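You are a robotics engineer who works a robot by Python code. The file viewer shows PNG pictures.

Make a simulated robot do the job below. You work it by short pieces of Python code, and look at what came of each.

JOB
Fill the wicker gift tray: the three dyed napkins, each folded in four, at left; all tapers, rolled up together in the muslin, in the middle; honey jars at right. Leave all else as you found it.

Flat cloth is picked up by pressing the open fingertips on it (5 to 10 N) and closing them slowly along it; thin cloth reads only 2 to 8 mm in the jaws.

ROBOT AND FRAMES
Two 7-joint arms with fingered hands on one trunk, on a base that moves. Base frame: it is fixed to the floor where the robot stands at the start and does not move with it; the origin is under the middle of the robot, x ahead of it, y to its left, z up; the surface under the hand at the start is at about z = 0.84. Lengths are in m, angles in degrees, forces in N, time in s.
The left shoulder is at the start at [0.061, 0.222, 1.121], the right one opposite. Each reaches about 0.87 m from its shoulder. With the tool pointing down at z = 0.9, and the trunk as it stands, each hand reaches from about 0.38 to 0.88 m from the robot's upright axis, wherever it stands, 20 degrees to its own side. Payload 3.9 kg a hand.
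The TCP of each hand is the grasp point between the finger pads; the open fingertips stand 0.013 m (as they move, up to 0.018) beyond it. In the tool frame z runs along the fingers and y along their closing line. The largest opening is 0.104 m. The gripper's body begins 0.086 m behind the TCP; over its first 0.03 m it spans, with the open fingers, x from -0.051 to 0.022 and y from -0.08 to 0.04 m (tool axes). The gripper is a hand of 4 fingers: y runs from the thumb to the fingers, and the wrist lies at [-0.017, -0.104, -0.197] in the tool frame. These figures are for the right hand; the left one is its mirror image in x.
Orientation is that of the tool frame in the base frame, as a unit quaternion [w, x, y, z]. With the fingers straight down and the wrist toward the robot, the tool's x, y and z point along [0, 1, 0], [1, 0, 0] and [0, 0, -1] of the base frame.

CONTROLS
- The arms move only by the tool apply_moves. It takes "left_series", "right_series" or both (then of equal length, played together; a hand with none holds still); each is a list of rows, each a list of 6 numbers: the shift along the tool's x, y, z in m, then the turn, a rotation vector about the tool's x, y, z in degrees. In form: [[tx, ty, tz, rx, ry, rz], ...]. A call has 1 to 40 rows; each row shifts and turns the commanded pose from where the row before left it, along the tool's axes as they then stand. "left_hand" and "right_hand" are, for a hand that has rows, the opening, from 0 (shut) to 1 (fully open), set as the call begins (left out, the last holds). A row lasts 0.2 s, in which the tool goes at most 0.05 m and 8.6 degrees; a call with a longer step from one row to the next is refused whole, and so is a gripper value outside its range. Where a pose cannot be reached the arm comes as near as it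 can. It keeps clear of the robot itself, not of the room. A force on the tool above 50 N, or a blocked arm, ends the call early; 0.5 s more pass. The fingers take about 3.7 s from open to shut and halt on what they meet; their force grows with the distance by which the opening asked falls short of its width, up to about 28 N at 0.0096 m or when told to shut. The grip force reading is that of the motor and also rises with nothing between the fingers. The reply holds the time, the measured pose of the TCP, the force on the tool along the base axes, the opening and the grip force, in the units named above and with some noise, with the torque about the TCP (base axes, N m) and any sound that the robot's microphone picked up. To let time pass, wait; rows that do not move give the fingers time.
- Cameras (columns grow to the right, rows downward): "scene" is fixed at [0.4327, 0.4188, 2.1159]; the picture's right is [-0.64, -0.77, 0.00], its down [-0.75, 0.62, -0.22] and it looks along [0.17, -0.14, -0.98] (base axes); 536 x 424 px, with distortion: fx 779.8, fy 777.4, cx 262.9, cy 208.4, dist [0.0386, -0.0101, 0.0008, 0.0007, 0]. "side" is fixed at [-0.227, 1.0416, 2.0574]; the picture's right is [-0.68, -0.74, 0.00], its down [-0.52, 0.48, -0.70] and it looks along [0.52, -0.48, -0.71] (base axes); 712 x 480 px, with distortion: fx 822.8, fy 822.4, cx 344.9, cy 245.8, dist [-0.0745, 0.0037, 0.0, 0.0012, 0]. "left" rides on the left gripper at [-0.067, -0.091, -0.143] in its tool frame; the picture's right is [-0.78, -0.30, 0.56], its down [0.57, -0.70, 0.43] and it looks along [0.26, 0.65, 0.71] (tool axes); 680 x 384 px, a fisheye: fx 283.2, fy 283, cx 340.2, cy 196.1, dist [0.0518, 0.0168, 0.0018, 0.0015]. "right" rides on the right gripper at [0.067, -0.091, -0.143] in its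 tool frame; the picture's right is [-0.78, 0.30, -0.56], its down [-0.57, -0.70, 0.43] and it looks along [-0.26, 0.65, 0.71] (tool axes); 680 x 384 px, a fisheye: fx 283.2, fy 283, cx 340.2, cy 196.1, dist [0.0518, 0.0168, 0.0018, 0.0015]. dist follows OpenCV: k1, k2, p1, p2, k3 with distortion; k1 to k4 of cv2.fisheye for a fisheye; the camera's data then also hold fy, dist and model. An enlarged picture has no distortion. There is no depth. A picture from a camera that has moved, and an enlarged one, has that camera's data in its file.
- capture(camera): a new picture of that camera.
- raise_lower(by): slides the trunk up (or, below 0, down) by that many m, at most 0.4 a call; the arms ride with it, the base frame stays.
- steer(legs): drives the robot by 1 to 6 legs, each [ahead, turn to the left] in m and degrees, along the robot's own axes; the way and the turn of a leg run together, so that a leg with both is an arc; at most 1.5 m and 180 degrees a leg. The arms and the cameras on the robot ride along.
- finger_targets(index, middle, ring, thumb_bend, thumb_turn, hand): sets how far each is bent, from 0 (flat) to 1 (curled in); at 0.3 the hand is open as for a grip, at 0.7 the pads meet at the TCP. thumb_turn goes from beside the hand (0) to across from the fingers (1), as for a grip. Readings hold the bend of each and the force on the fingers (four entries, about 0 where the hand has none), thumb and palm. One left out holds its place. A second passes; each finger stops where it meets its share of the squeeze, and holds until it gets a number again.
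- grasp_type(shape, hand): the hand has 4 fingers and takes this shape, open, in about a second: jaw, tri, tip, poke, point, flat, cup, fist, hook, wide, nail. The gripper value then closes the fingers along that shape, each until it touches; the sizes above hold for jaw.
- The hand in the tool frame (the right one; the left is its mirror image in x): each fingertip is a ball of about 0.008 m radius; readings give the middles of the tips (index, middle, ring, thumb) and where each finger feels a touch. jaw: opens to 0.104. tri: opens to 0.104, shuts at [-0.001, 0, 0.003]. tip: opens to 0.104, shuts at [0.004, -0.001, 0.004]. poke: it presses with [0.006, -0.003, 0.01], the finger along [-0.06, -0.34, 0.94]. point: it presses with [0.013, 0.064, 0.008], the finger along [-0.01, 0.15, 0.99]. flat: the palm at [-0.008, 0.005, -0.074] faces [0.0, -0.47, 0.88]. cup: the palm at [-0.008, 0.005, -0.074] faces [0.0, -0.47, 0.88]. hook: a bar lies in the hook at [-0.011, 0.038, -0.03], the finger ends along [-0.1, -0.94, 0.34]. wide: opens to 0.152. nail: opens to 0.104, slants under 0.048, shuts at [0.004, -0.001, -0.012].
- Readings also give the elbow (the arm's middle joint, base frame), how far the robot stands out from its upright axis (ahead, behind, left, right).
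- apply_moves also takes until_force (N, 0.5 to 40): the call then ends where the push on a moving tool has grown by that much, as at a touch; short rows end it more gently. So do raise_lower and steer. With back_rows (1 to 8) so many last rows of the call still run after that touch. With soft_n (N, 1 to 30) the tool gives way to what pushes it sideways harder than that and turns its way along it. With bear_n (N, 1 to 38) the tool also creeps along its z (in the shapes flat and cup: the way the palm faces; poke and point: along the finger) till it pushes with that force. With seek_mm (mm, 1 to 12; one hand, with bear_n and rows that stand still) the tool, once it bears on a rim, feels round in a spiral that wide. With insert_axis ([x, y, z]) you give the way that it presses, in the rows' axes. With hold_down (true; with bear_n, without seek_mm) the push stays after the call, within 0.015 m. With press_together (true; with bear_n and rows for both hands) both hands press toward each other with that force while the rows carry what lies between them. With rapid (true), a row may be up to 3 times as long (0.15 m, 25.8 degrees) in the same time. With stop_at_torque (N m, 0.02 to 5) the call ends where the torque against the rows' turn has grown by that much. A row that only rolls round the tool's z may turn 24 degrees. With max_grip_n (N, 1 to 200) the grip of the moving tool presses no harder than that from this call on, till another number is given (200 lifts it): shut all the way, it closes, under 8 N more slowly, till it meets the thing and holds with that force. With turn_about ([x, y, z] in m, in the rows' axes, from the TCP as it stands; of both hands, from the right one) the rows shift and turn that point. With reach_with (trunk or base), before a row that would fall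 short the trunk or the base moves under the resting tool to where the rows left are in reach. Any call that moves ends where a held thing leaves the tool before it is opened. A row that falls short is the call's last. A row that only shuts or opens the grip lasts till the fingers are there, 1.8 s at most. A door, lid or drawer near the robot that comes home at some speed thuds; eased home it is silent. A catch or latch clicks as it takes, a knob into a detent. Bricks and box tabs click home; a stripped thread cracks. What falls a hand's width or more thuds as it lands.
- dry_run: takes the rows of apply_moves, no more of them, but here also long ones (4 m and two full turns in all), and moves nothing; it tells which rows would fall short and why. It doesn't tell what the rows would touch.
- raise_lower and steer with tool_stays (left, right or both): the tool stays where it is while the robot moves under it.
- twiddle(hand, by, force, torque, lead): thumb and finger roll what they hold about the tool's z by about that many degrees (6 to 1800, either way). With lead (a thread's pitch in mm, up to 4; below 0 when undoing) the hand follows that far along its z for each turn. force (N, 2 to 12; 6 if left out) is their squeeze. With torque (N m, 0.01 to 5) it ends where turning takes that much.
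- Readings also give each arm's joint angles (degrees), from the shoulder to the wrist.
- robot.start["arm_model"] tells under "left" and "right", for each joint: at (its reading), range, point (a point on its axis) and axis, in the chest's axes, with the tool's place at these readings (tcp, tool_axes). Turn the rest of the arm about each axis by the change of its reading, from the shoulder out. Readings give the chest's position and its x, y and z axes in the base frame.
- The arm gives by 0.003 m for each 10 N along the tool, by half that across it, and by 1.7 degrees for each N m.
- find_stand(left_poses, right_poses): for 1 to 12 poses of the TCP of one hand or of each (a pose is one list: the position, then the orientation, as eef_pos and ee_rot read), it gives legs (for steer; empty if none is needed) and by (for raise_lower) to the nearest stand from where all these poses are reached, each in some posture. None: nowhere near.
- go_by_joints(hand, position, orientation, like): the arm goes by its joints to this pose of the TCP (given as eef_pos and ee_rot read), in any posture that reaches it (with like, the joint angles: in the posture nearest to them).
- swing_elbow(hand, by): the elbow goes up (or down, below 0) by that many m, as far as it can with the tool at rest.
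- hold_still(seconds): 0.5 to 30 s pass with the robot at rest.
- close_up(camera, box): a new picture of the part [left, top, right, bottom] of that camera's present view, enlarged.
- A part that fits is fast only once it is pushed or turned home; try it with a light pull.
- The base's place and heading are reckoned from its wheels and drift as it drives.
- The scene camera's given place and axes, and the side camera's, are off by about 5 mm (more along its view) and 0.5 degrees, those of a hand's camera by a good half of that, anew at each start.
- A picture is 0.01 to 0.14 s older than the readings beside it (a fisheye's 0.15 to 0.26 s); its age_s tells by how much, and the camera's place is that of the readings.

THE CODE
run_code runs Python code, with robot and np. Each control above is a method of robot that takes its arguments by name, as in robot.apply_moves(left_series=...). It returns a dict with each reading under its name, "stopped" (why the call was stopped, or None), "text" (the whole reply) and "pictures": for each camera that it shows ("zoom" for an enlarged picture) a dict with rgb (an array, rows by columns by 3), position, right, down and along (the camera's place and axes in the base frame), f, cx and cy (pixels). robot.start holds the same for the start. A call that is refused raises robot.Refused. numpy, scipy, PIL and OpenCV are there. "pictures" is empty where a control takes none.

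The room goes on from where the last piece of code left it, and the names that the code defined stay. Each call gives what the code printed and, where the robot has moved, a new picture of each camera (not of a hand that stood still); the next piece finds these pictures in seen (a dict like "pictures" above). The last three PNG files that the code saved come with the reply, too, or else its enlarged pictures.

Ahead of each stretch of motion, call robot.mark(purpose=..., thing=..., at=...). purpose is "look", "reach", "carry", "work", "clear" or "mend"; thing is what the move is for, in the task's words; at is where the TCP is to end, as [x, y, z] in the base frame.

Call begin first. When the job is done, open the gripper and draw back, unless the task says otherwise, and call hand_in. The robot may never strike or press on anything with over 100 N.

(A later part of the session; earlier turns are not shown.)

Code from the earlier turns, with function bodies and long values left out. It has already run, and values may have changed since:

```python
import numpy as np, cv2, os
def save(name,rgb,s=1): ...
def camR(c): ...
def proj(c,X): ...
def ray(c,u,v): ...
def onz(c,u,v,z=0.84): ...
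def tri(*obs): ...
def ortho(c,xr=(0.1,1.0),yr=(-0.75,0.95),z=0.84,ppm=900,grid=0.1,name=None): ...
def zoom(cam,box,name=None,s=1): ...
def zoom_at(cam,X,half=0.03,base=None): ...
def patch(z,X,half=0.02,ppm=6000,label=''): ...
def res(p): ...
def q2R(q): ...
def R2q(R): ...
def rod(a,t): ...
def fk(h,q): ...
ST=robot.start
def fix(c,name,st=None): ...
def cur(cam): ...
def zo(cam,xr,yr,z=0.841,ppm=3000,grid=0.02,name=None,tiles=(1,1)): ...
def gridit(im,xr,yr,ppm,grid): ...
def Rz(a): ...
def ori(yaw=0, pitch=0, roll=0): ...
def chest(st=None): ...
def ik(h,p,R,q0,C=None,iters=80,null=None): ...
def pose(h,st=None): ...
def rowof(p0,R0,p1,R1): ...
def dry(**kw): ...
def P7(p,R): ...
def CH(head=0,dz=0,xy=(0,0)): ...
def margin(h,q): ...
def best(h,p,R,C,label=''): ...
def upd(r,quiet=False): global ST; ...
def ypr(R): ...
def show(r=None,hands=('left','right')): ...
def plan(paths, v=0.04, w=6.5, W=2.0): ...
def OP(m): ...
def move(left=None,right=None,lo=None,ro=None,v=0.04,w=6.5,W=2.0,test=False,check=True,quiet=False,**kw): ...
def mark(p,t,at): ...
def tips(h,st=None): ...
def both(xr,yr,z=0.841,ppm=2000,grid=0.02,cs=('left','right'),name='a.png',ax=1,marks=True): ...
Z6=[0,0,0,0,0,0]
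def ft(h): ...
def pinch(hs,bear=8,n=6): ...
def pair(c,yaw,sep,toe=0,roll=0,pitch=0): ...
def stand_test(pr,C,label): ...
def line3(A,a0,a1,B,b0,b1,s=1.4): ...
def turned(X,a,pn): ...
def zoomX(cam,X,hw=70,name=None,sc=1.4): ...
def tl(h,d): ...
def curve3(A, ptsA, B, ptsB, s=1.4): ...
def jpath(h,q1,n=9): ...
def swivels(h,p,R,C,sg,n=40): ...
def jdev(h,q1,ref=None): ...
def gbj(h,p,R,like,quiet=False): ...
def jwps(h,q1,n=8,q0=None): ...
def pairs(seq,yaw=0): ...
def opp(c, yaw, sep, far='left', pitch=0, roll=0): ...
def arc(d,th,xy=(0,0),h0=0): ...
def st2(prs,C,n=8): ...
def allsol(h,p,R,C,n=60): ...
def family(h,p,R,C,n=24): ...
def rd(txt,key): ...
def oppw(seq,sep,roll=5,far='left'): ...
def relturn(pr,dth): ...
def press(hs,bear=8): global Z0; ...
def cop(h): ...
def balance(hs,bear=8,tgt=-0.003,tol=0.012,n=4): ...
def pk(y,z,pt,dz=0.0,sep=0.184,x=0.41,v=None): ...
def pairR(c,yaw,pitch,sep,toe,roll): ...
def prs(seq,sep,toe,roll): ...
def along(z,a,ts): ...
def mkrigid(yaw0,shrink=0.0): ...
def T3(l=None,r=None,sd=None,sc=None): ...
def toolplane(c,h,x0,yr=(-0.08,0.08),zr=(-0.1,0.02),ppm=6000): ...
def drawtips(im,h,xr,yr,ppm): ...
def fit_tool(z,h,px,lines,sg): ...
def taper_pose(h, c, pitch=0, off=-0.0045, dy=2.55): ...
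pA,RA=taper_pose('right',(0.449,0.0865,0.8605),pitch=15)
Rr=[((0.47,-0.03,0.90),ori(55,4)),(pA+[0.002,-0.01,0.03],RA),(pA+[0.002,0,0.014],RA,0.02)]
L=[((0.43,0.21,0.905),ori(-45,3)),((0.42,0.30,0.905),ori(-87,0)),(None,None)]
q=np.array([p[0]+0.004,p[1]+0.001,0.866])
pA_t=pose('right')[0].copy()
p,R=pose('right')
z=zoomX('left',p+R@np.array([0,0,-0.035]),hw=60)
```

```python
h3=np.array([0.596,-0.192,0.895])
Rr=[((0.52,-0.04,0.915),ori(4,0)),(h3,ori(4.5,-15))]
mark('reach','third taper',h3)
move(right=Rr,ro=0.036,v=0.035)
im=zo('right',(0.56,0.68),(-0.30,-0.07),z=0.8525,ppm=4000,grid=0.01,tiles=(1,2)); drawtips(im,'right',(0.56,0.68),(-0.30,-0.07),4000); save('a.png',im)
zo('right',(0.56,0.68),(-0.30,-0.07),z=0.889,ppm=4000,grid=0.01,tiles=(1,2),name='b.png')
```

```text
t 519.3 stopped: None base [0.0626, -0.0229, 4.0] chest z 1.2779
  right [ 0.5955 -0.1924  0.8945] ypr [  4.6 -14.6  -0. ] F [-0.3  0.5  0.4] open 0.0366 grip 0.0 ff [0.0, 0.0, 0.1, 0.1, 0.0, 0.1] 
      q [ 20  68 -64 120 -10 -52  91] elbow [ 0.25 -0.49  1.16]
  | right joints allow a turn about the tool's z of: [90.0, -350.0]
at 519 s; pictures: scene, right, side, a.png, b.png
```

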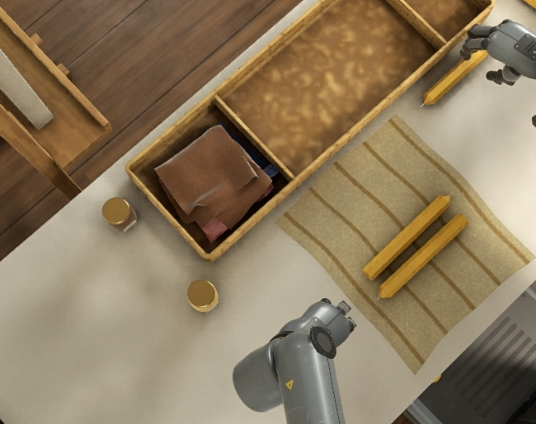

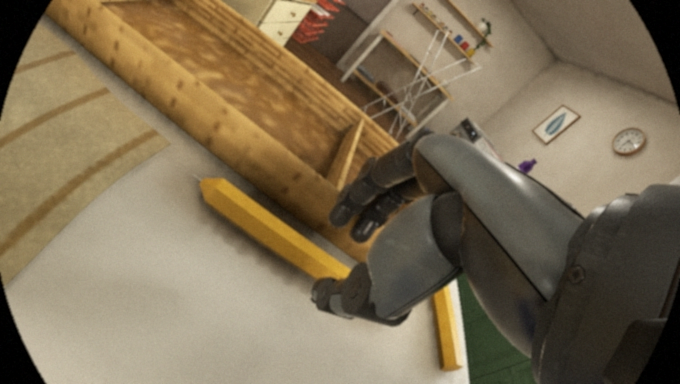

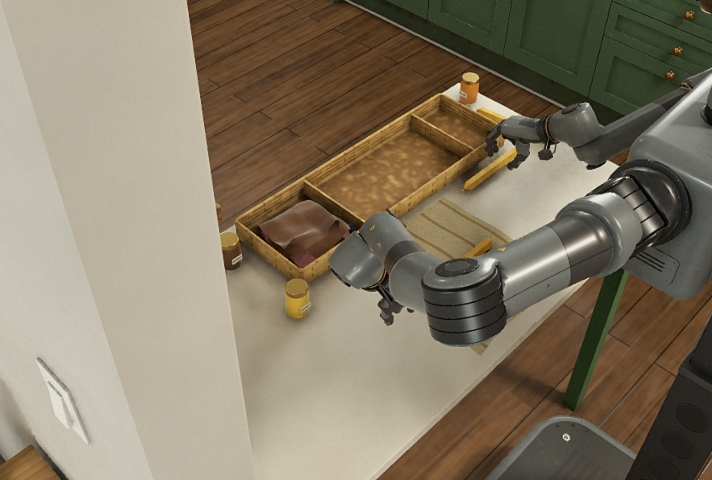

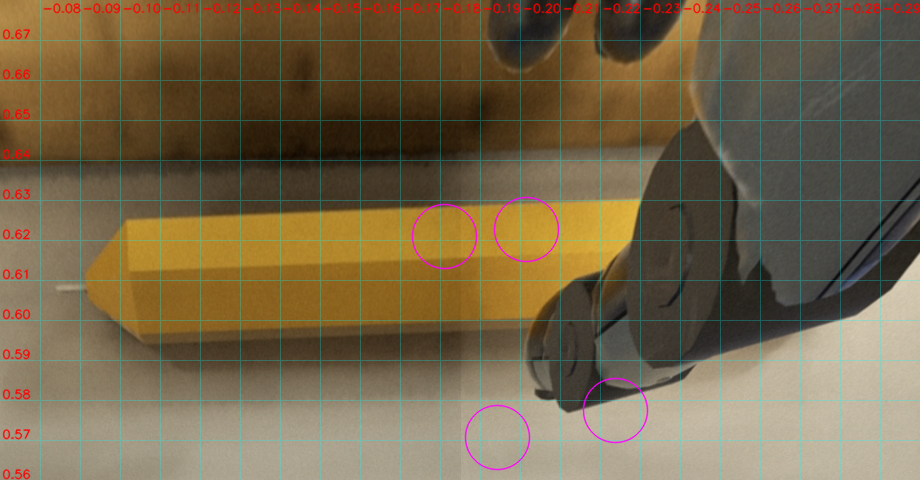

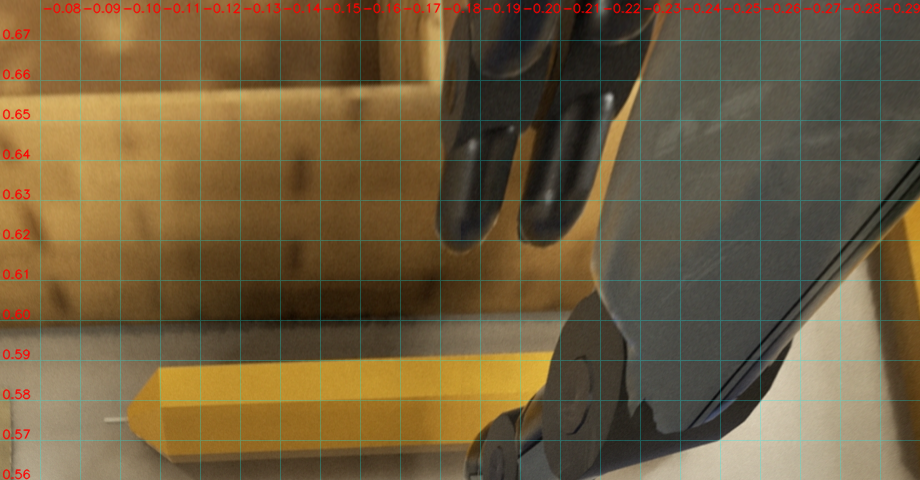

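```python
mark('reach','third taper',(0.586,-0.192,0.855))
r=move(right=[((0.604,-0.191,0.882),ori(4.5,-15),0.012),((0.604,-0.191,0.8645),ori(4.5,-15),0.008)],until_force=3,check=False,quiet=True)
print(r['stopped'],np.round(pose('right')[0],4),ST['right_contact_force'])
if not r['stopped']:
    move(right=[((0.594,-0.1918,0.861),ori(4.5,-8),0.005),((0.586,-0.1925,0.857),ori(4.5,0),0.005)],w=4,check=False,quiet=True)
    upd(robot.apply_moves(right_series=[Z6]*4,bear_n=4),True); show(None,('right',))
    im=zo('right',(0.54,0.66),(-0.30,-0.07),z=0.8525,ppm=4000,grid=0.01,tiles=(1,2)); drawtips(im,'right',(0.54,0.66),(-0.30,-0.07),4000); save('a.png',im)
```

```text
None [ 0.6044 -0.1912  0.8644] [-0.2, 0.1, 0.4]
t 524.3 stopped: None base [0.0626, -0.0229, 4.0] chest z 1.2795
  right [ 0.5865 -0.1915  0.854 ] ypr [ 4.5 -0.1  0.2] F [ 0.1 -0.4  3.9] open 0.0372 grip 0.1 ff [0.1, 0.7, 0.0, 0.0, 3.2, 0.1] 
      q [ 28  66 -68 116  12 -53  81] elbow [ 0.28 -0.47  1.17]
  | right joints allow a turn about the tool's z of: [110.0, -50.0]
at 524 s; pictures: scene, right, side, a.png
```

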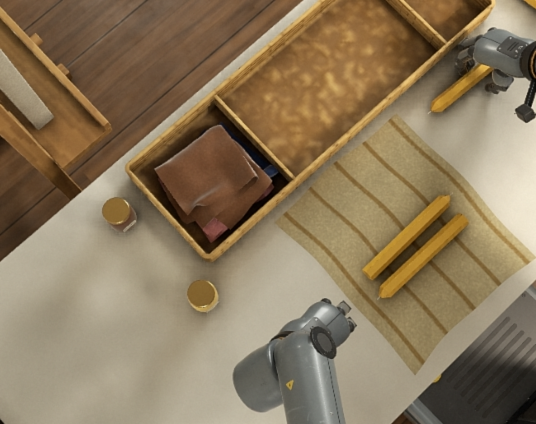

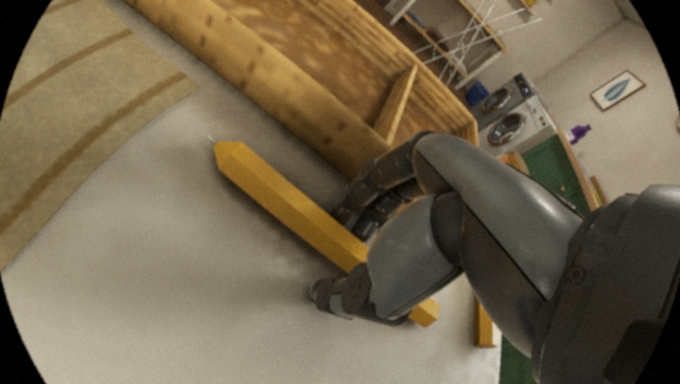

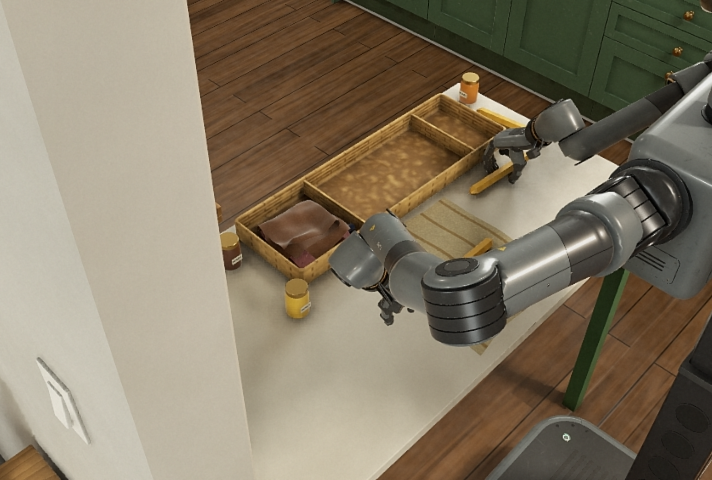

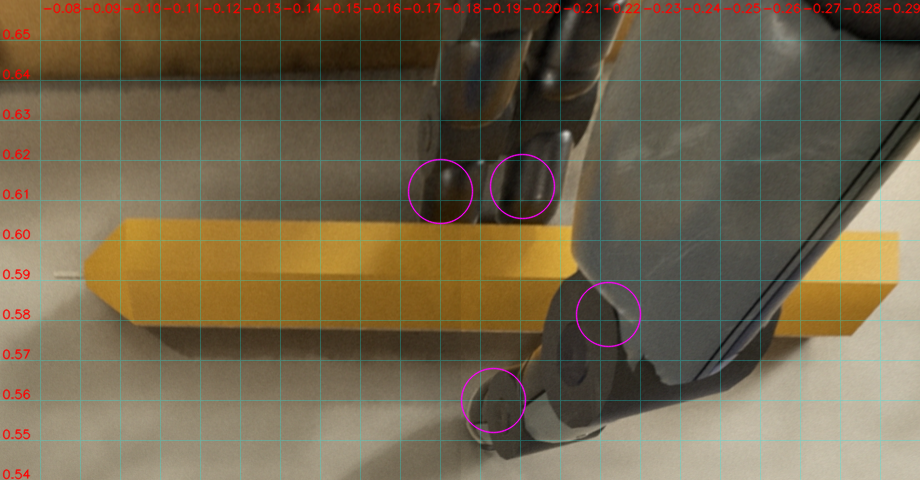

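```python
upd(robot.apply_moves(right_series=[Z6]*5,right_hand=0,max_grip_n=8,bear_n=4),True); show(None,('right',))
p,R=pose('right')
if ST['right_opening']>0.014:
    AX=2.7
    pC,RC=taper_pose('right',(0.4372,0.089,0.888))
    mark('carry','third taper',pC-[0,0,0.012])
    move(right=[(p+[0,0,0.02],R,0.008),((0.55,-0.12,0.897),RC,0.03),(pC+[0.005,-0.02,0.008],RC,0.035),(pC,RC,0.02)])
    zo('right',(0.38,0.50),(-0.03,0.22),z=0.8535,ppm=4000,grid=0.01,name='a.png')
    zr=zoomX('right',pose('right')[0]+[0,0.05,-0.01],hw=100,name='b.png')
    zoomX('left',[0.435,0.17,0.865],hw=50,name='c.png')
```

```text
t 526.6 stopped: None base [0.0626, -0.0229, 4.0] chest z 1.2795
  right [ 0.5857 -0.1914  0.8543] ypr [4.6 0.1 0.2] F [-1.   0.8  3. ] open 0.0189 grip 7.8 ff [3.8, 3.5, 0.0, 0.0, 10.8, 0.0] 
      q [ 28  66 -68 116  12 -53  80] elbow [ 0.28 -0.48  1.17]
  | right joints allow a turn about the tool's z of: [110.0, -50.0]
t 530.1 stopped: None base [0.0626, -0.0229, 4.0] chest z 1.2791
  right [0.4416 0.0895 0.8871] ypr [4.9 0.  0. ] F [-0.1  0.2 -0.8] open 0.018 grip 7.9 ff [4.0, 3.7, 0.1, 0.0, 7.9, 0.0] 
      q [ 36  21 -84 113   0 -95  93] elbow [ 0.34 -0.28  1.06]
  | right joints allow a turn about the tool's z of: [30.0, -100.0]
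at 530 s; pictures: scene, right, side, a.png, b.png, c.png
```

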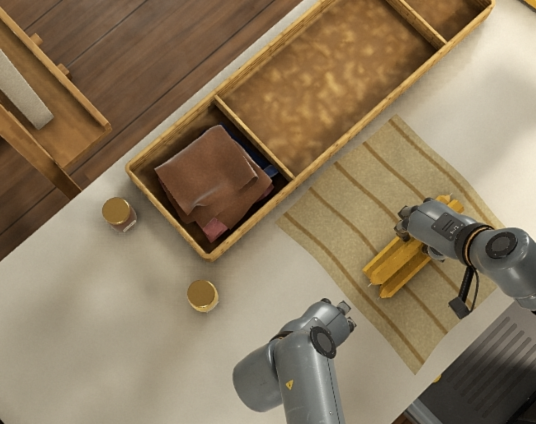

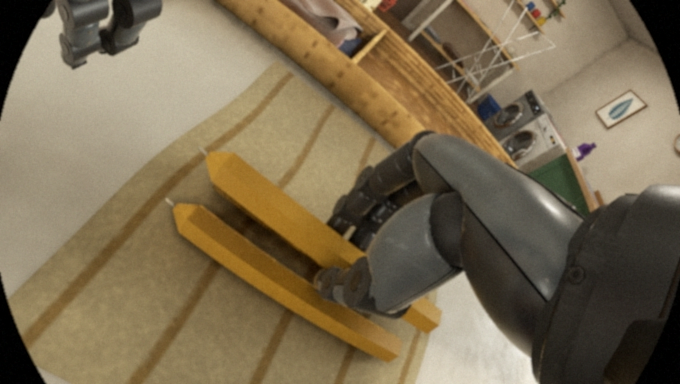

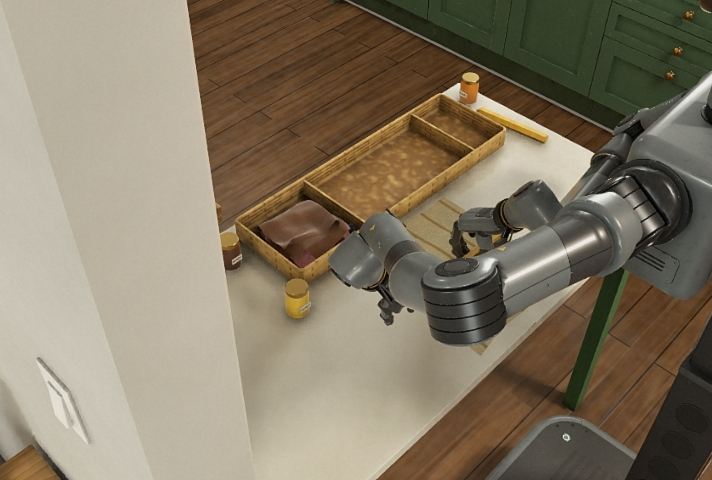

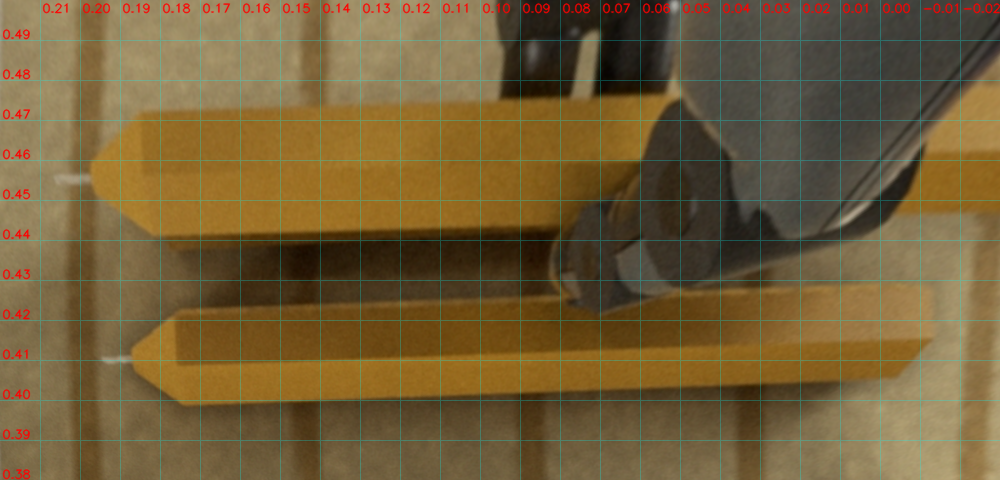

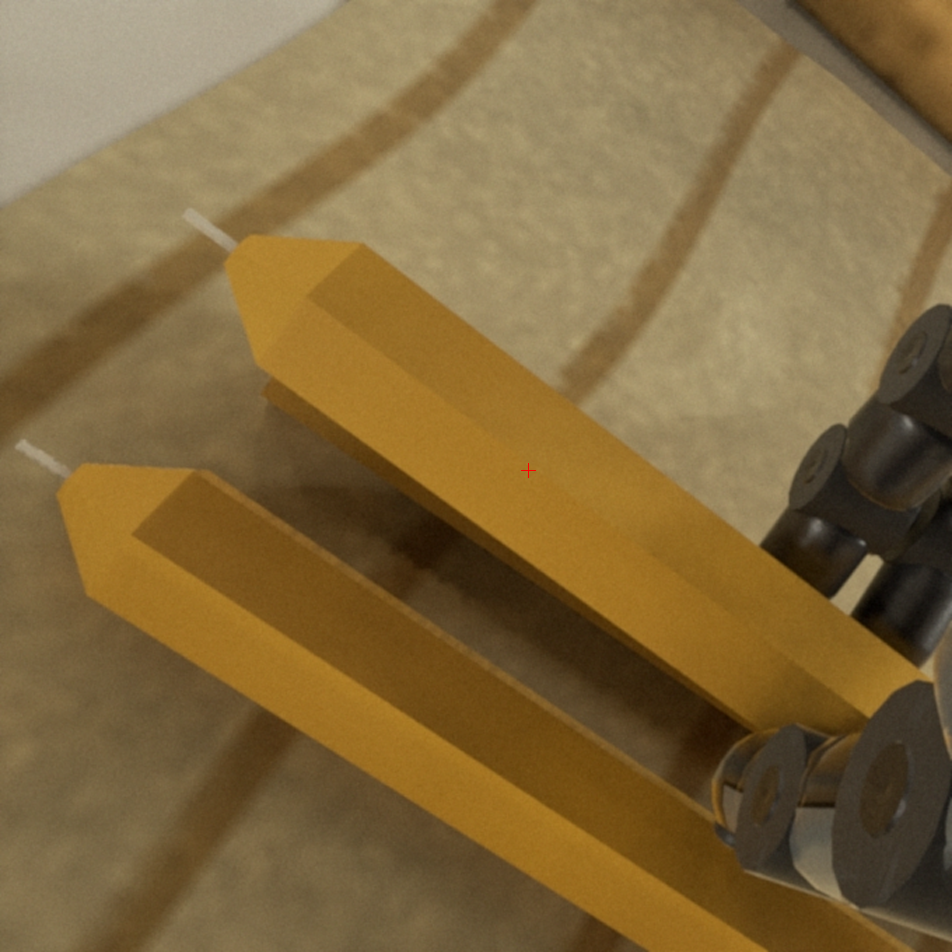

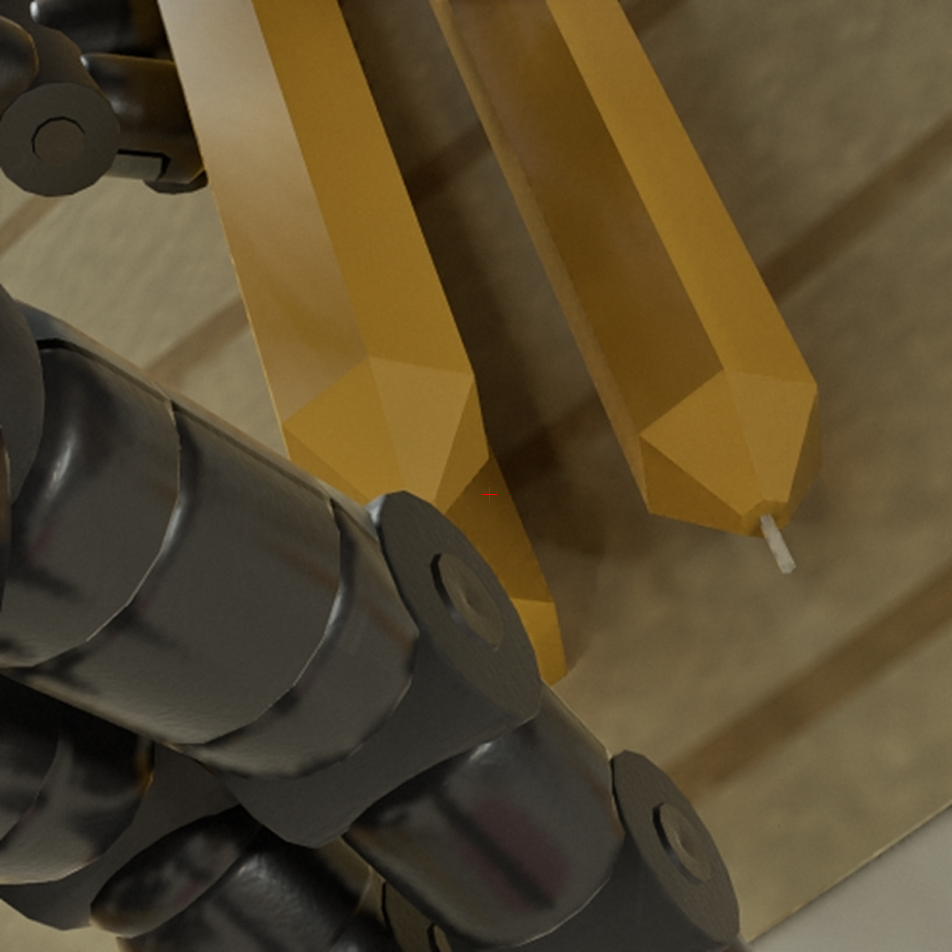

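```python
R=ori(5.8,0); q=np.array([0.4398,0.0885,0.880])
move(right=[(q,R)],v=0.005,quiet=True,check=False)
move(right=[(q+[0,0,-0.009],R)],v=0.002,until_force=1.0,check=False)
p,_=pose('right'); pC_t=p.copy()
mark('clear','third taper',p+[0,0,0.035])
upd(robot.apply_moves(right_series=[[0,0,-0.0012,0,0,0],Z6,Z6],right_hand=OP(0.029)),True)
move(right=[(p+[0.0,0,0.035],R,0.015)])
zo('right',(0.38,0.50),(-0.03,0.22),z=0.8535,ppm=4000,grid=0.01,name='a.png')
zoomX('left',[0.435,0.17,0.865],hw=50,name='c.png')
```

```text
t 532.9 stopped: stopped in row 6 (right hand): the force on the tool changed by as much as was asked; the commanded pose now lies on the row's line, as far along as the tool got base [0.0626, -0.0229, 4.0] chest z 1.2791
  right [0.4402 0.0889 0.876 ] ypr [6.  0.2 0. ] F [-0.3  0.2  0.9] open 0.0165 grip 7.6 ff [4.3, 2.8, 0.1, 0.1, 9.2, 0.0] 
      q [ 36  21 -84 112  -1 -93  93] elbow [ 0.33 -0.29  1.06]
  | right joints allow a turn about the tool's z of: [40.0, -90.0]
  | stopped in row 6 (right hand): the force on the tool changed by as much as was asked; the commanded pose now lies on the row's line, as far along as the tool got
t 535.5 stopped: None base [0.0626, -0.0229, 4.0] chest z 1.2791
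  right [0.44   0.0895 0.9118] ypr [5.6 0.1 0.1] F [-0.3  0.7 -0.1] open 0.0261 grip 0.0 ff [0.1, 0.1, 0.0, 0.0, 0.0, 0.0] 
      q [ 36  20 -81 116   1 -98  91] elbow [ 0.34 -0.28  1.06]
  | right joints allow a turn about the tool's z of: [30.0, -280.0]
at 535 s; pictures: scene, right, side, a.png, c.png
```

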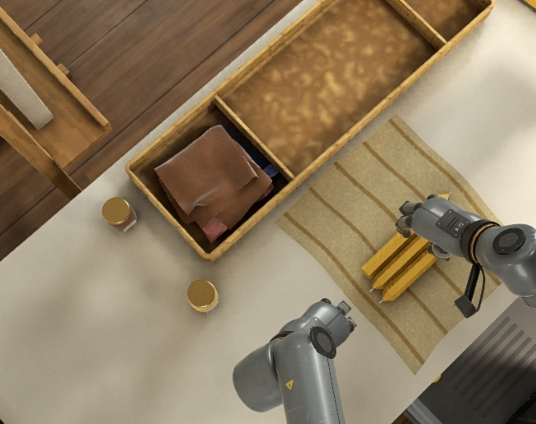

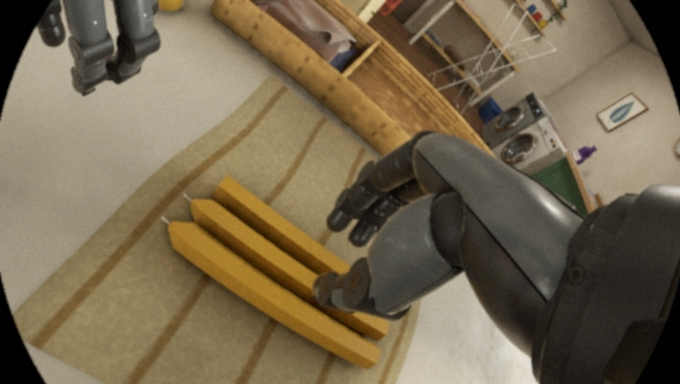

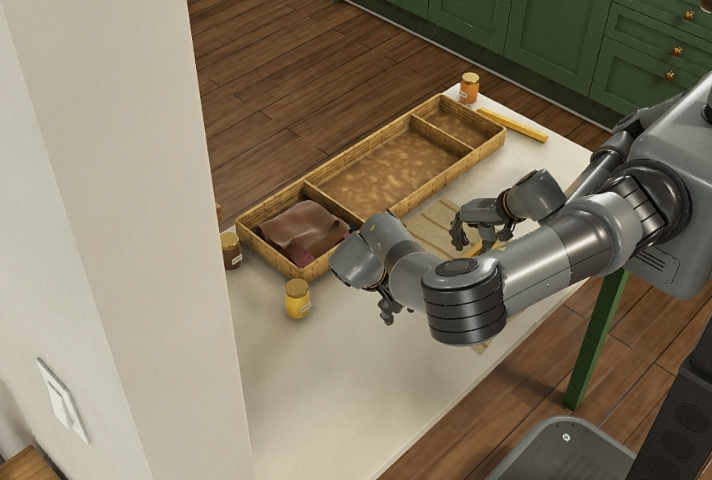

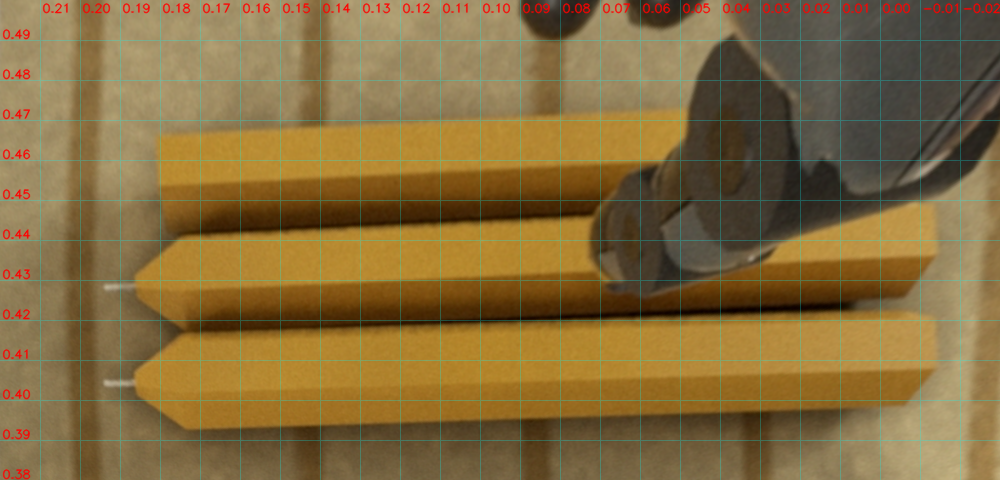

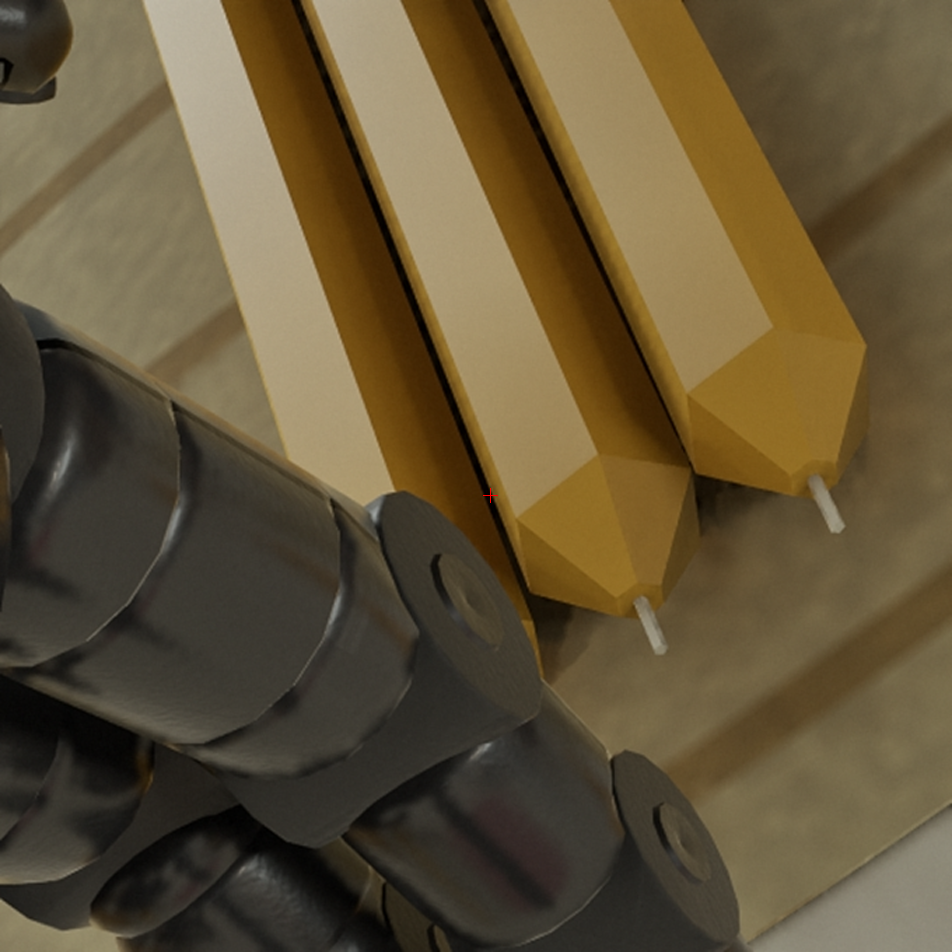

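```python
zo('side',(0.56,0.88),(-0.44,-0.27),z=0.8515,ppm=3000,grid=0.01,name='a.png')
h4=np.array([0.687,-0.360,0.905])
Rr=[((0.53,-0.12,0.925),ori(35,0)),((0.64,-0.31,0.925),ori(85,-4)),(h4,ori(100,-5))]
move(right=Rr,test=True)
move(right=Rr+[((0.687,-0.36,0.854),ori(100,0))],test=True)
```

```text
18 rows; every row is in reach
20 rows; right hand would fall short: row 19 (row 19: the arm is stretched; short by 0.01 m and 1.0 degrees; the last pose is in reach with the trunk moved by -0.05 m; with reach_with the robot looks for a place from which the rows are in reach)
at 535 s; pictures: scene, side, a.png
```

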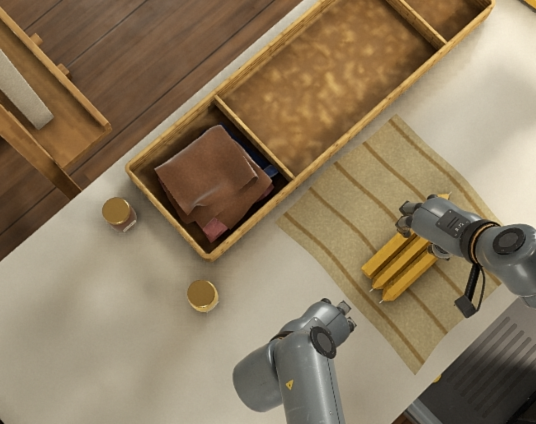

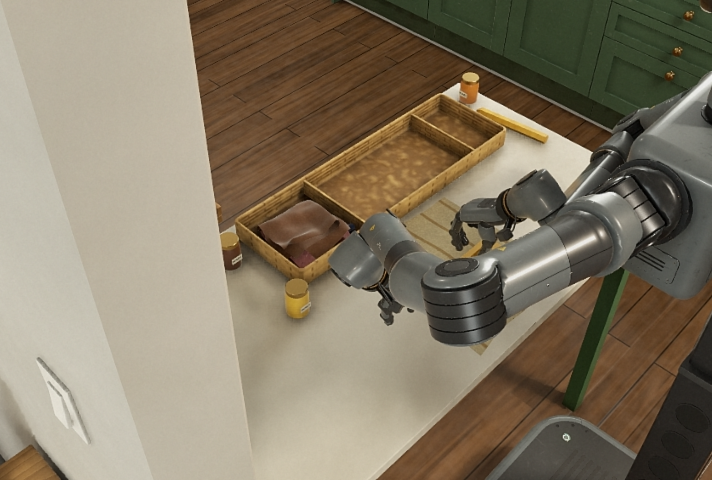

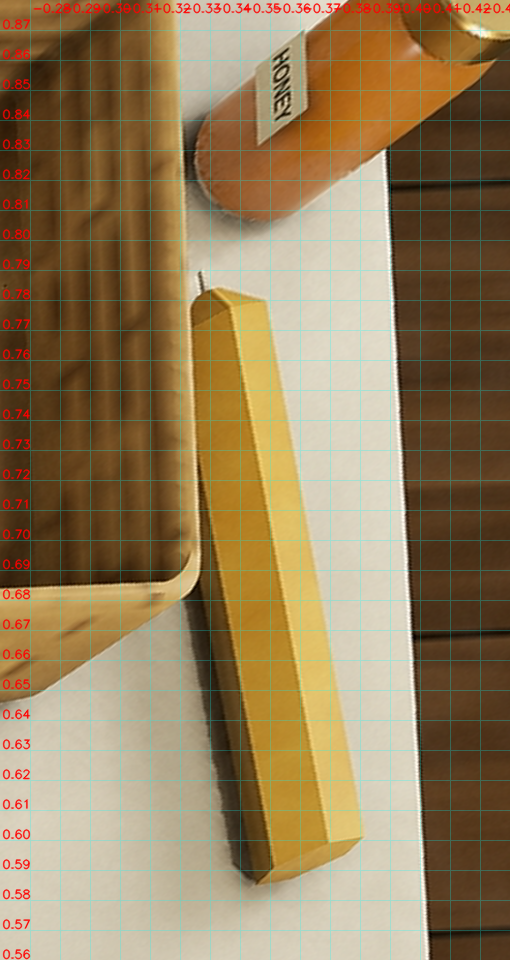

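```python
Rr=[((0.55,-0.12,0.925),ori(-25,0)),((0.66,-0.32,0.925),ori(-70,0)),((0.685,-0.355,0.905),ori(-79.5,0))]
if move(right=Rr+[((0.685,-0.355,0.852),ori(-79.5,0))],test=True):
    mark('reach','fourth taper',(0.685,-0.355,0.905))
    move(right=Rr,ro=0.035)
    im=zo('right',(0.57,0.80),(-0.42,-0.28),z=0.8525,ppm=4000,grid=0.01,tiles=(2,1)); drawtips(im,'right',(0.57,0.80),(-0.42,-0.28),4000)
    im2=zo('right',(0.57,0.80),(-0.42,-0.28),z=0.889,ppm=4000,grid=0.01,tiles=(2,1)); save('a.png',np.concatenate([im,im2],1))
```

```text
18 rows; every row is in reach
t 539.4 stopped: None base [0.0626, -0.0229, 4.0] chest z 1.2795
  right [ 0.6858 -0.355   0.9047] ypr [-79.4  -0.1   0.1] F [-0.2  0.8  0.2] open 0.0312 grip 0.1 ff [0.0, 0.0, 0.0, 0.0, 0.0, 0.0] 
      q [  32   44  -41   84   20 -101  114] elbow [ 0.33 -0.4   1.11]
  | right joints allow a turn about the tool's z of: [70.0, -190.0]
at 539 s; pictures: scene, right, side, a.png
```

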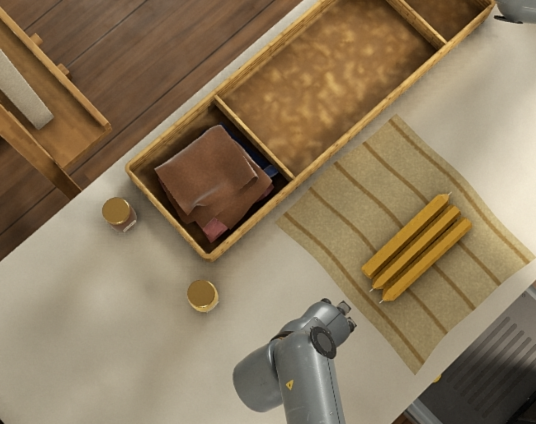

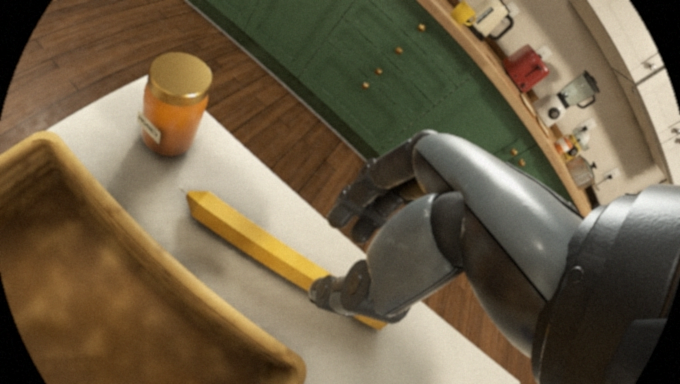

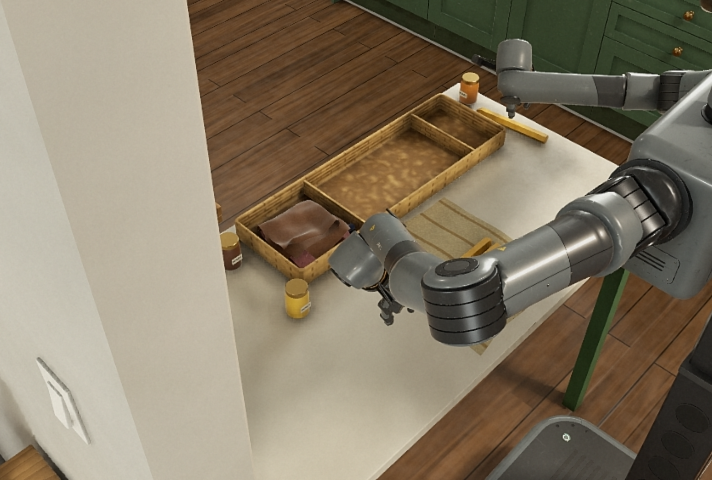

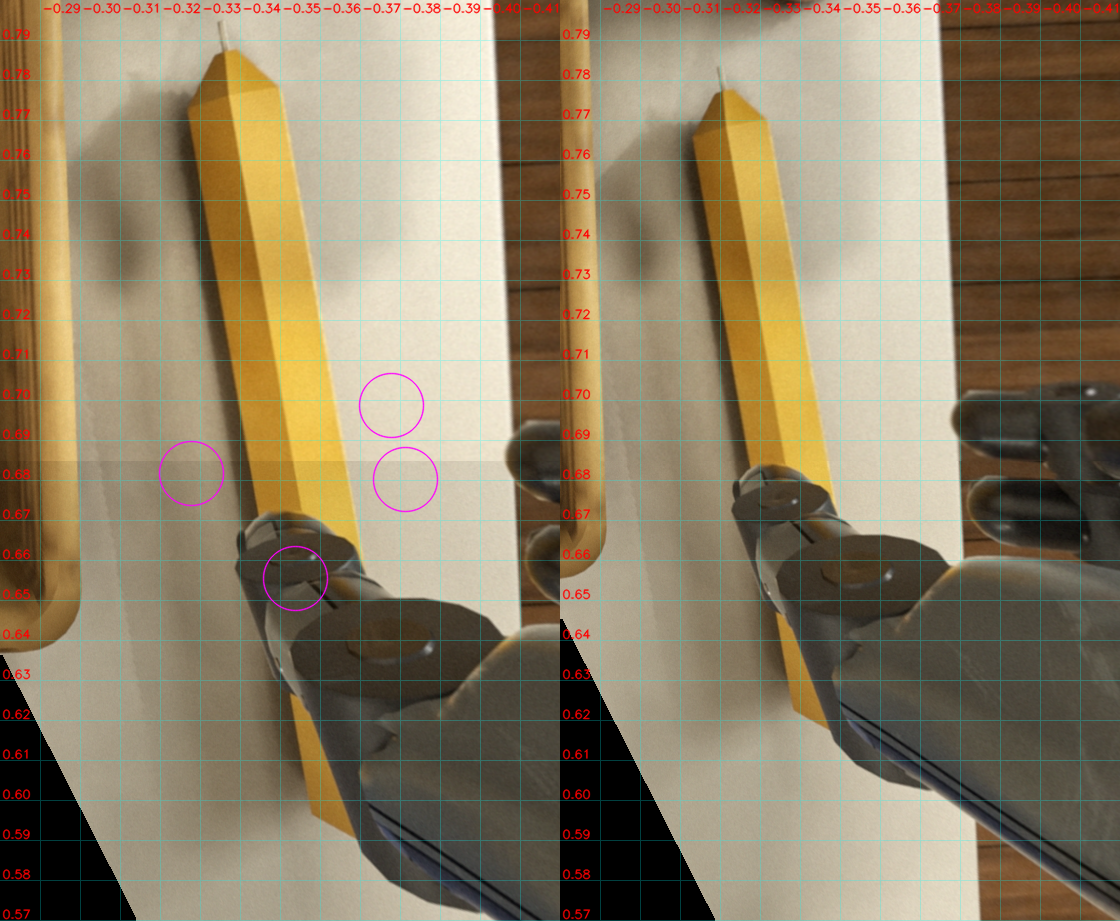

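```python
R=ori(-78,0); g=np.array([0.6865,-0.3555,0.858])
mark('reach','fourth taper',g)
move(right=[(g+[0,0,0.02],R,0.02),(g,R,0.01)],quiet=True)
upd(robot.apply_moves(right_series=[Z6]*4,bear_n=4),True); show(None,('right',))
ff=ST['right_finger_forces'] if 'right_finger_forces' in ST else None
if pose('right')[0][2]<0.858 and ST['right_contact_force'][2]>1.5:
    upd(robot.apply_moves(right_series=[Z6]*5,right_hand=0,max_grip_n=8,bear_n=4),True); show(None,('right',))
    p,R=pose('right')
    if ST['right_opening']>0.014:
        mark('carry','fourth taper',(0.438,0.089,0.876))
        move(right=[(p+[0,0,0.02],R,0.008),(p+[-0.005,0,0.045],R,0.02)])
```

```text
t 542.1 stopped: None base [0.0626, -0.0229, 4.0] chest z 1.2796
  right [ 0.6864 -0.3543  0.8538] ypr [-78.2  -0.    0.1] F [-0.7  1.   3.1] open 0.0345 grip 0.0 ff [1.6, 0.0, 0.0, 0.1, 1.1, 0.1] 
      q [ 31  40 -43  77  18 -94 114] elbow [ 0.33 -0.38  1.1 ]
  | right joints allow a turn about the tool's z of: [60.0, -100.0]
t 544.3 stopped: None base [0.0626, -0.0229, 4.0] chest z 1.2795
  right [ 0.6864 -0.3541  0.8535] ypr [-78.2   0.1   0.2] F [0.4 1.3 3.9] open 0.0213 grip 8.0 ff [3.1, 2.5, 0.0, 0.0, 10.6, 0.0] 
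      q [ 31  40 -43  77  18 -94 114] elbow [ 0.33 -0.38  1.1 ]
  | right joints allow a turn about the tool's z of: [60.0, -100.0]
t 545.8 stopped: None base [0.0626, -0.0229, 4.0] chest z 1.2795
  right [ 0.6811 -0.3557  0.8966] ypr [-78.2  -0.1   0.1] F [-0.4  0.7 -0.8] open 0.021 grip 8.0 ff [3.4, 2.5, 0.0, 0.0, 6.3, 0.0] 
      q [  31   43  -40   85   19 -100  113] elbow [ 0.32 -0.4   1.1 ]
  | right joints allow a turn about the tool's z of: [80.0, -190.0]
at 546 s; pictures: scene, right, side
```

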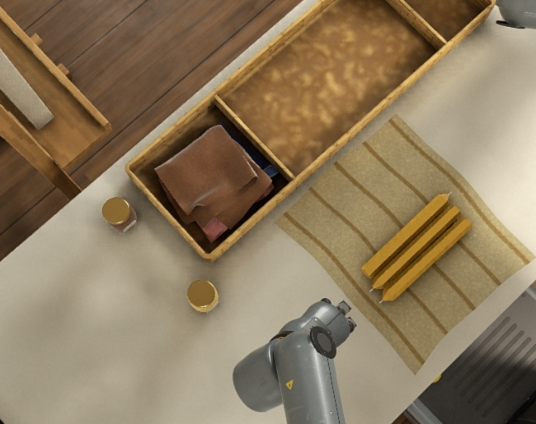

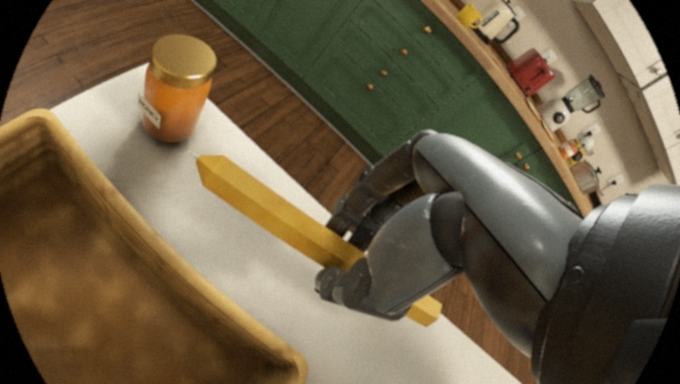

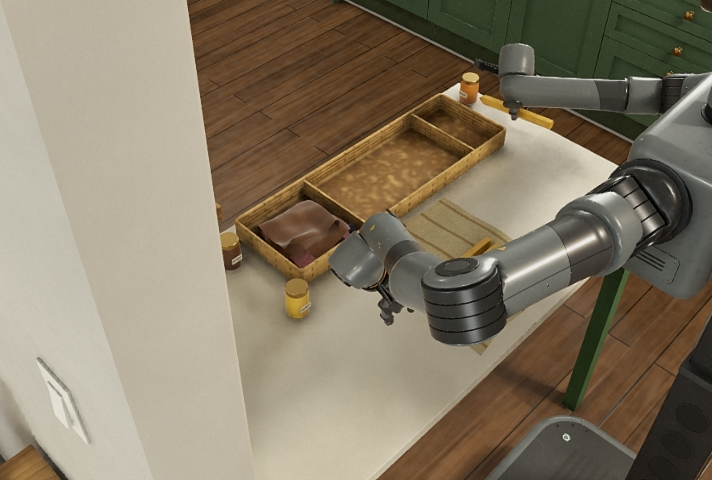

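```python
zjr=zoomX('right',[0.84,-0.365,0.885],hw=60,name='b.png'); zjs=zoomX('side',[0.84,-0.365,0.885],hw=30,name='c.png')
AX=2.5
pD,RD_=taper_pose('right',(0.4332,0.0885,0.886))
Rr=[((0.64,-0.33,0.922),ori(-70,0),0.03),((0.52,-0.10,0.922),ori(-25,0),0.04),(pD+[0.005,-0.015,0.012],RD_,0.035),(pD,RD_,0.02)]
move(right=Rr)
a=zo('right',(0.38,0.48),(0.06,0.21),z=0.8535,ppm=5000,grid=0.01); b=zo('right',(0.38,0.48),(0.06,0.21),z=pose('right')[0][2]-0.002,ppm=5000,grid=0.01)
save('a.png',np.concatenate([a,b],0))
```

```text
t 549.8 stopped: None base [0.0626, -0.0229, 4.0] chest z 1.2797
  right [0.4366 0.0882 0.8901] ypr [5.4 0.2 0. ] F [-0.2  0.5 -0.8] open 0.0204 grip 8.1 ff [3.6, 2.4, 0.1, 0.1, 6.5, 0.0] 
      q [ 34  20 -83 114  -1 -96  91] elbow [ 0.33 -0.28  1.05]
  | right joints allow a turn about the tool's z of: [30.0, -100.0]
at 550 s; pictures: scene, right, side, b.png, c.png, a.png
```

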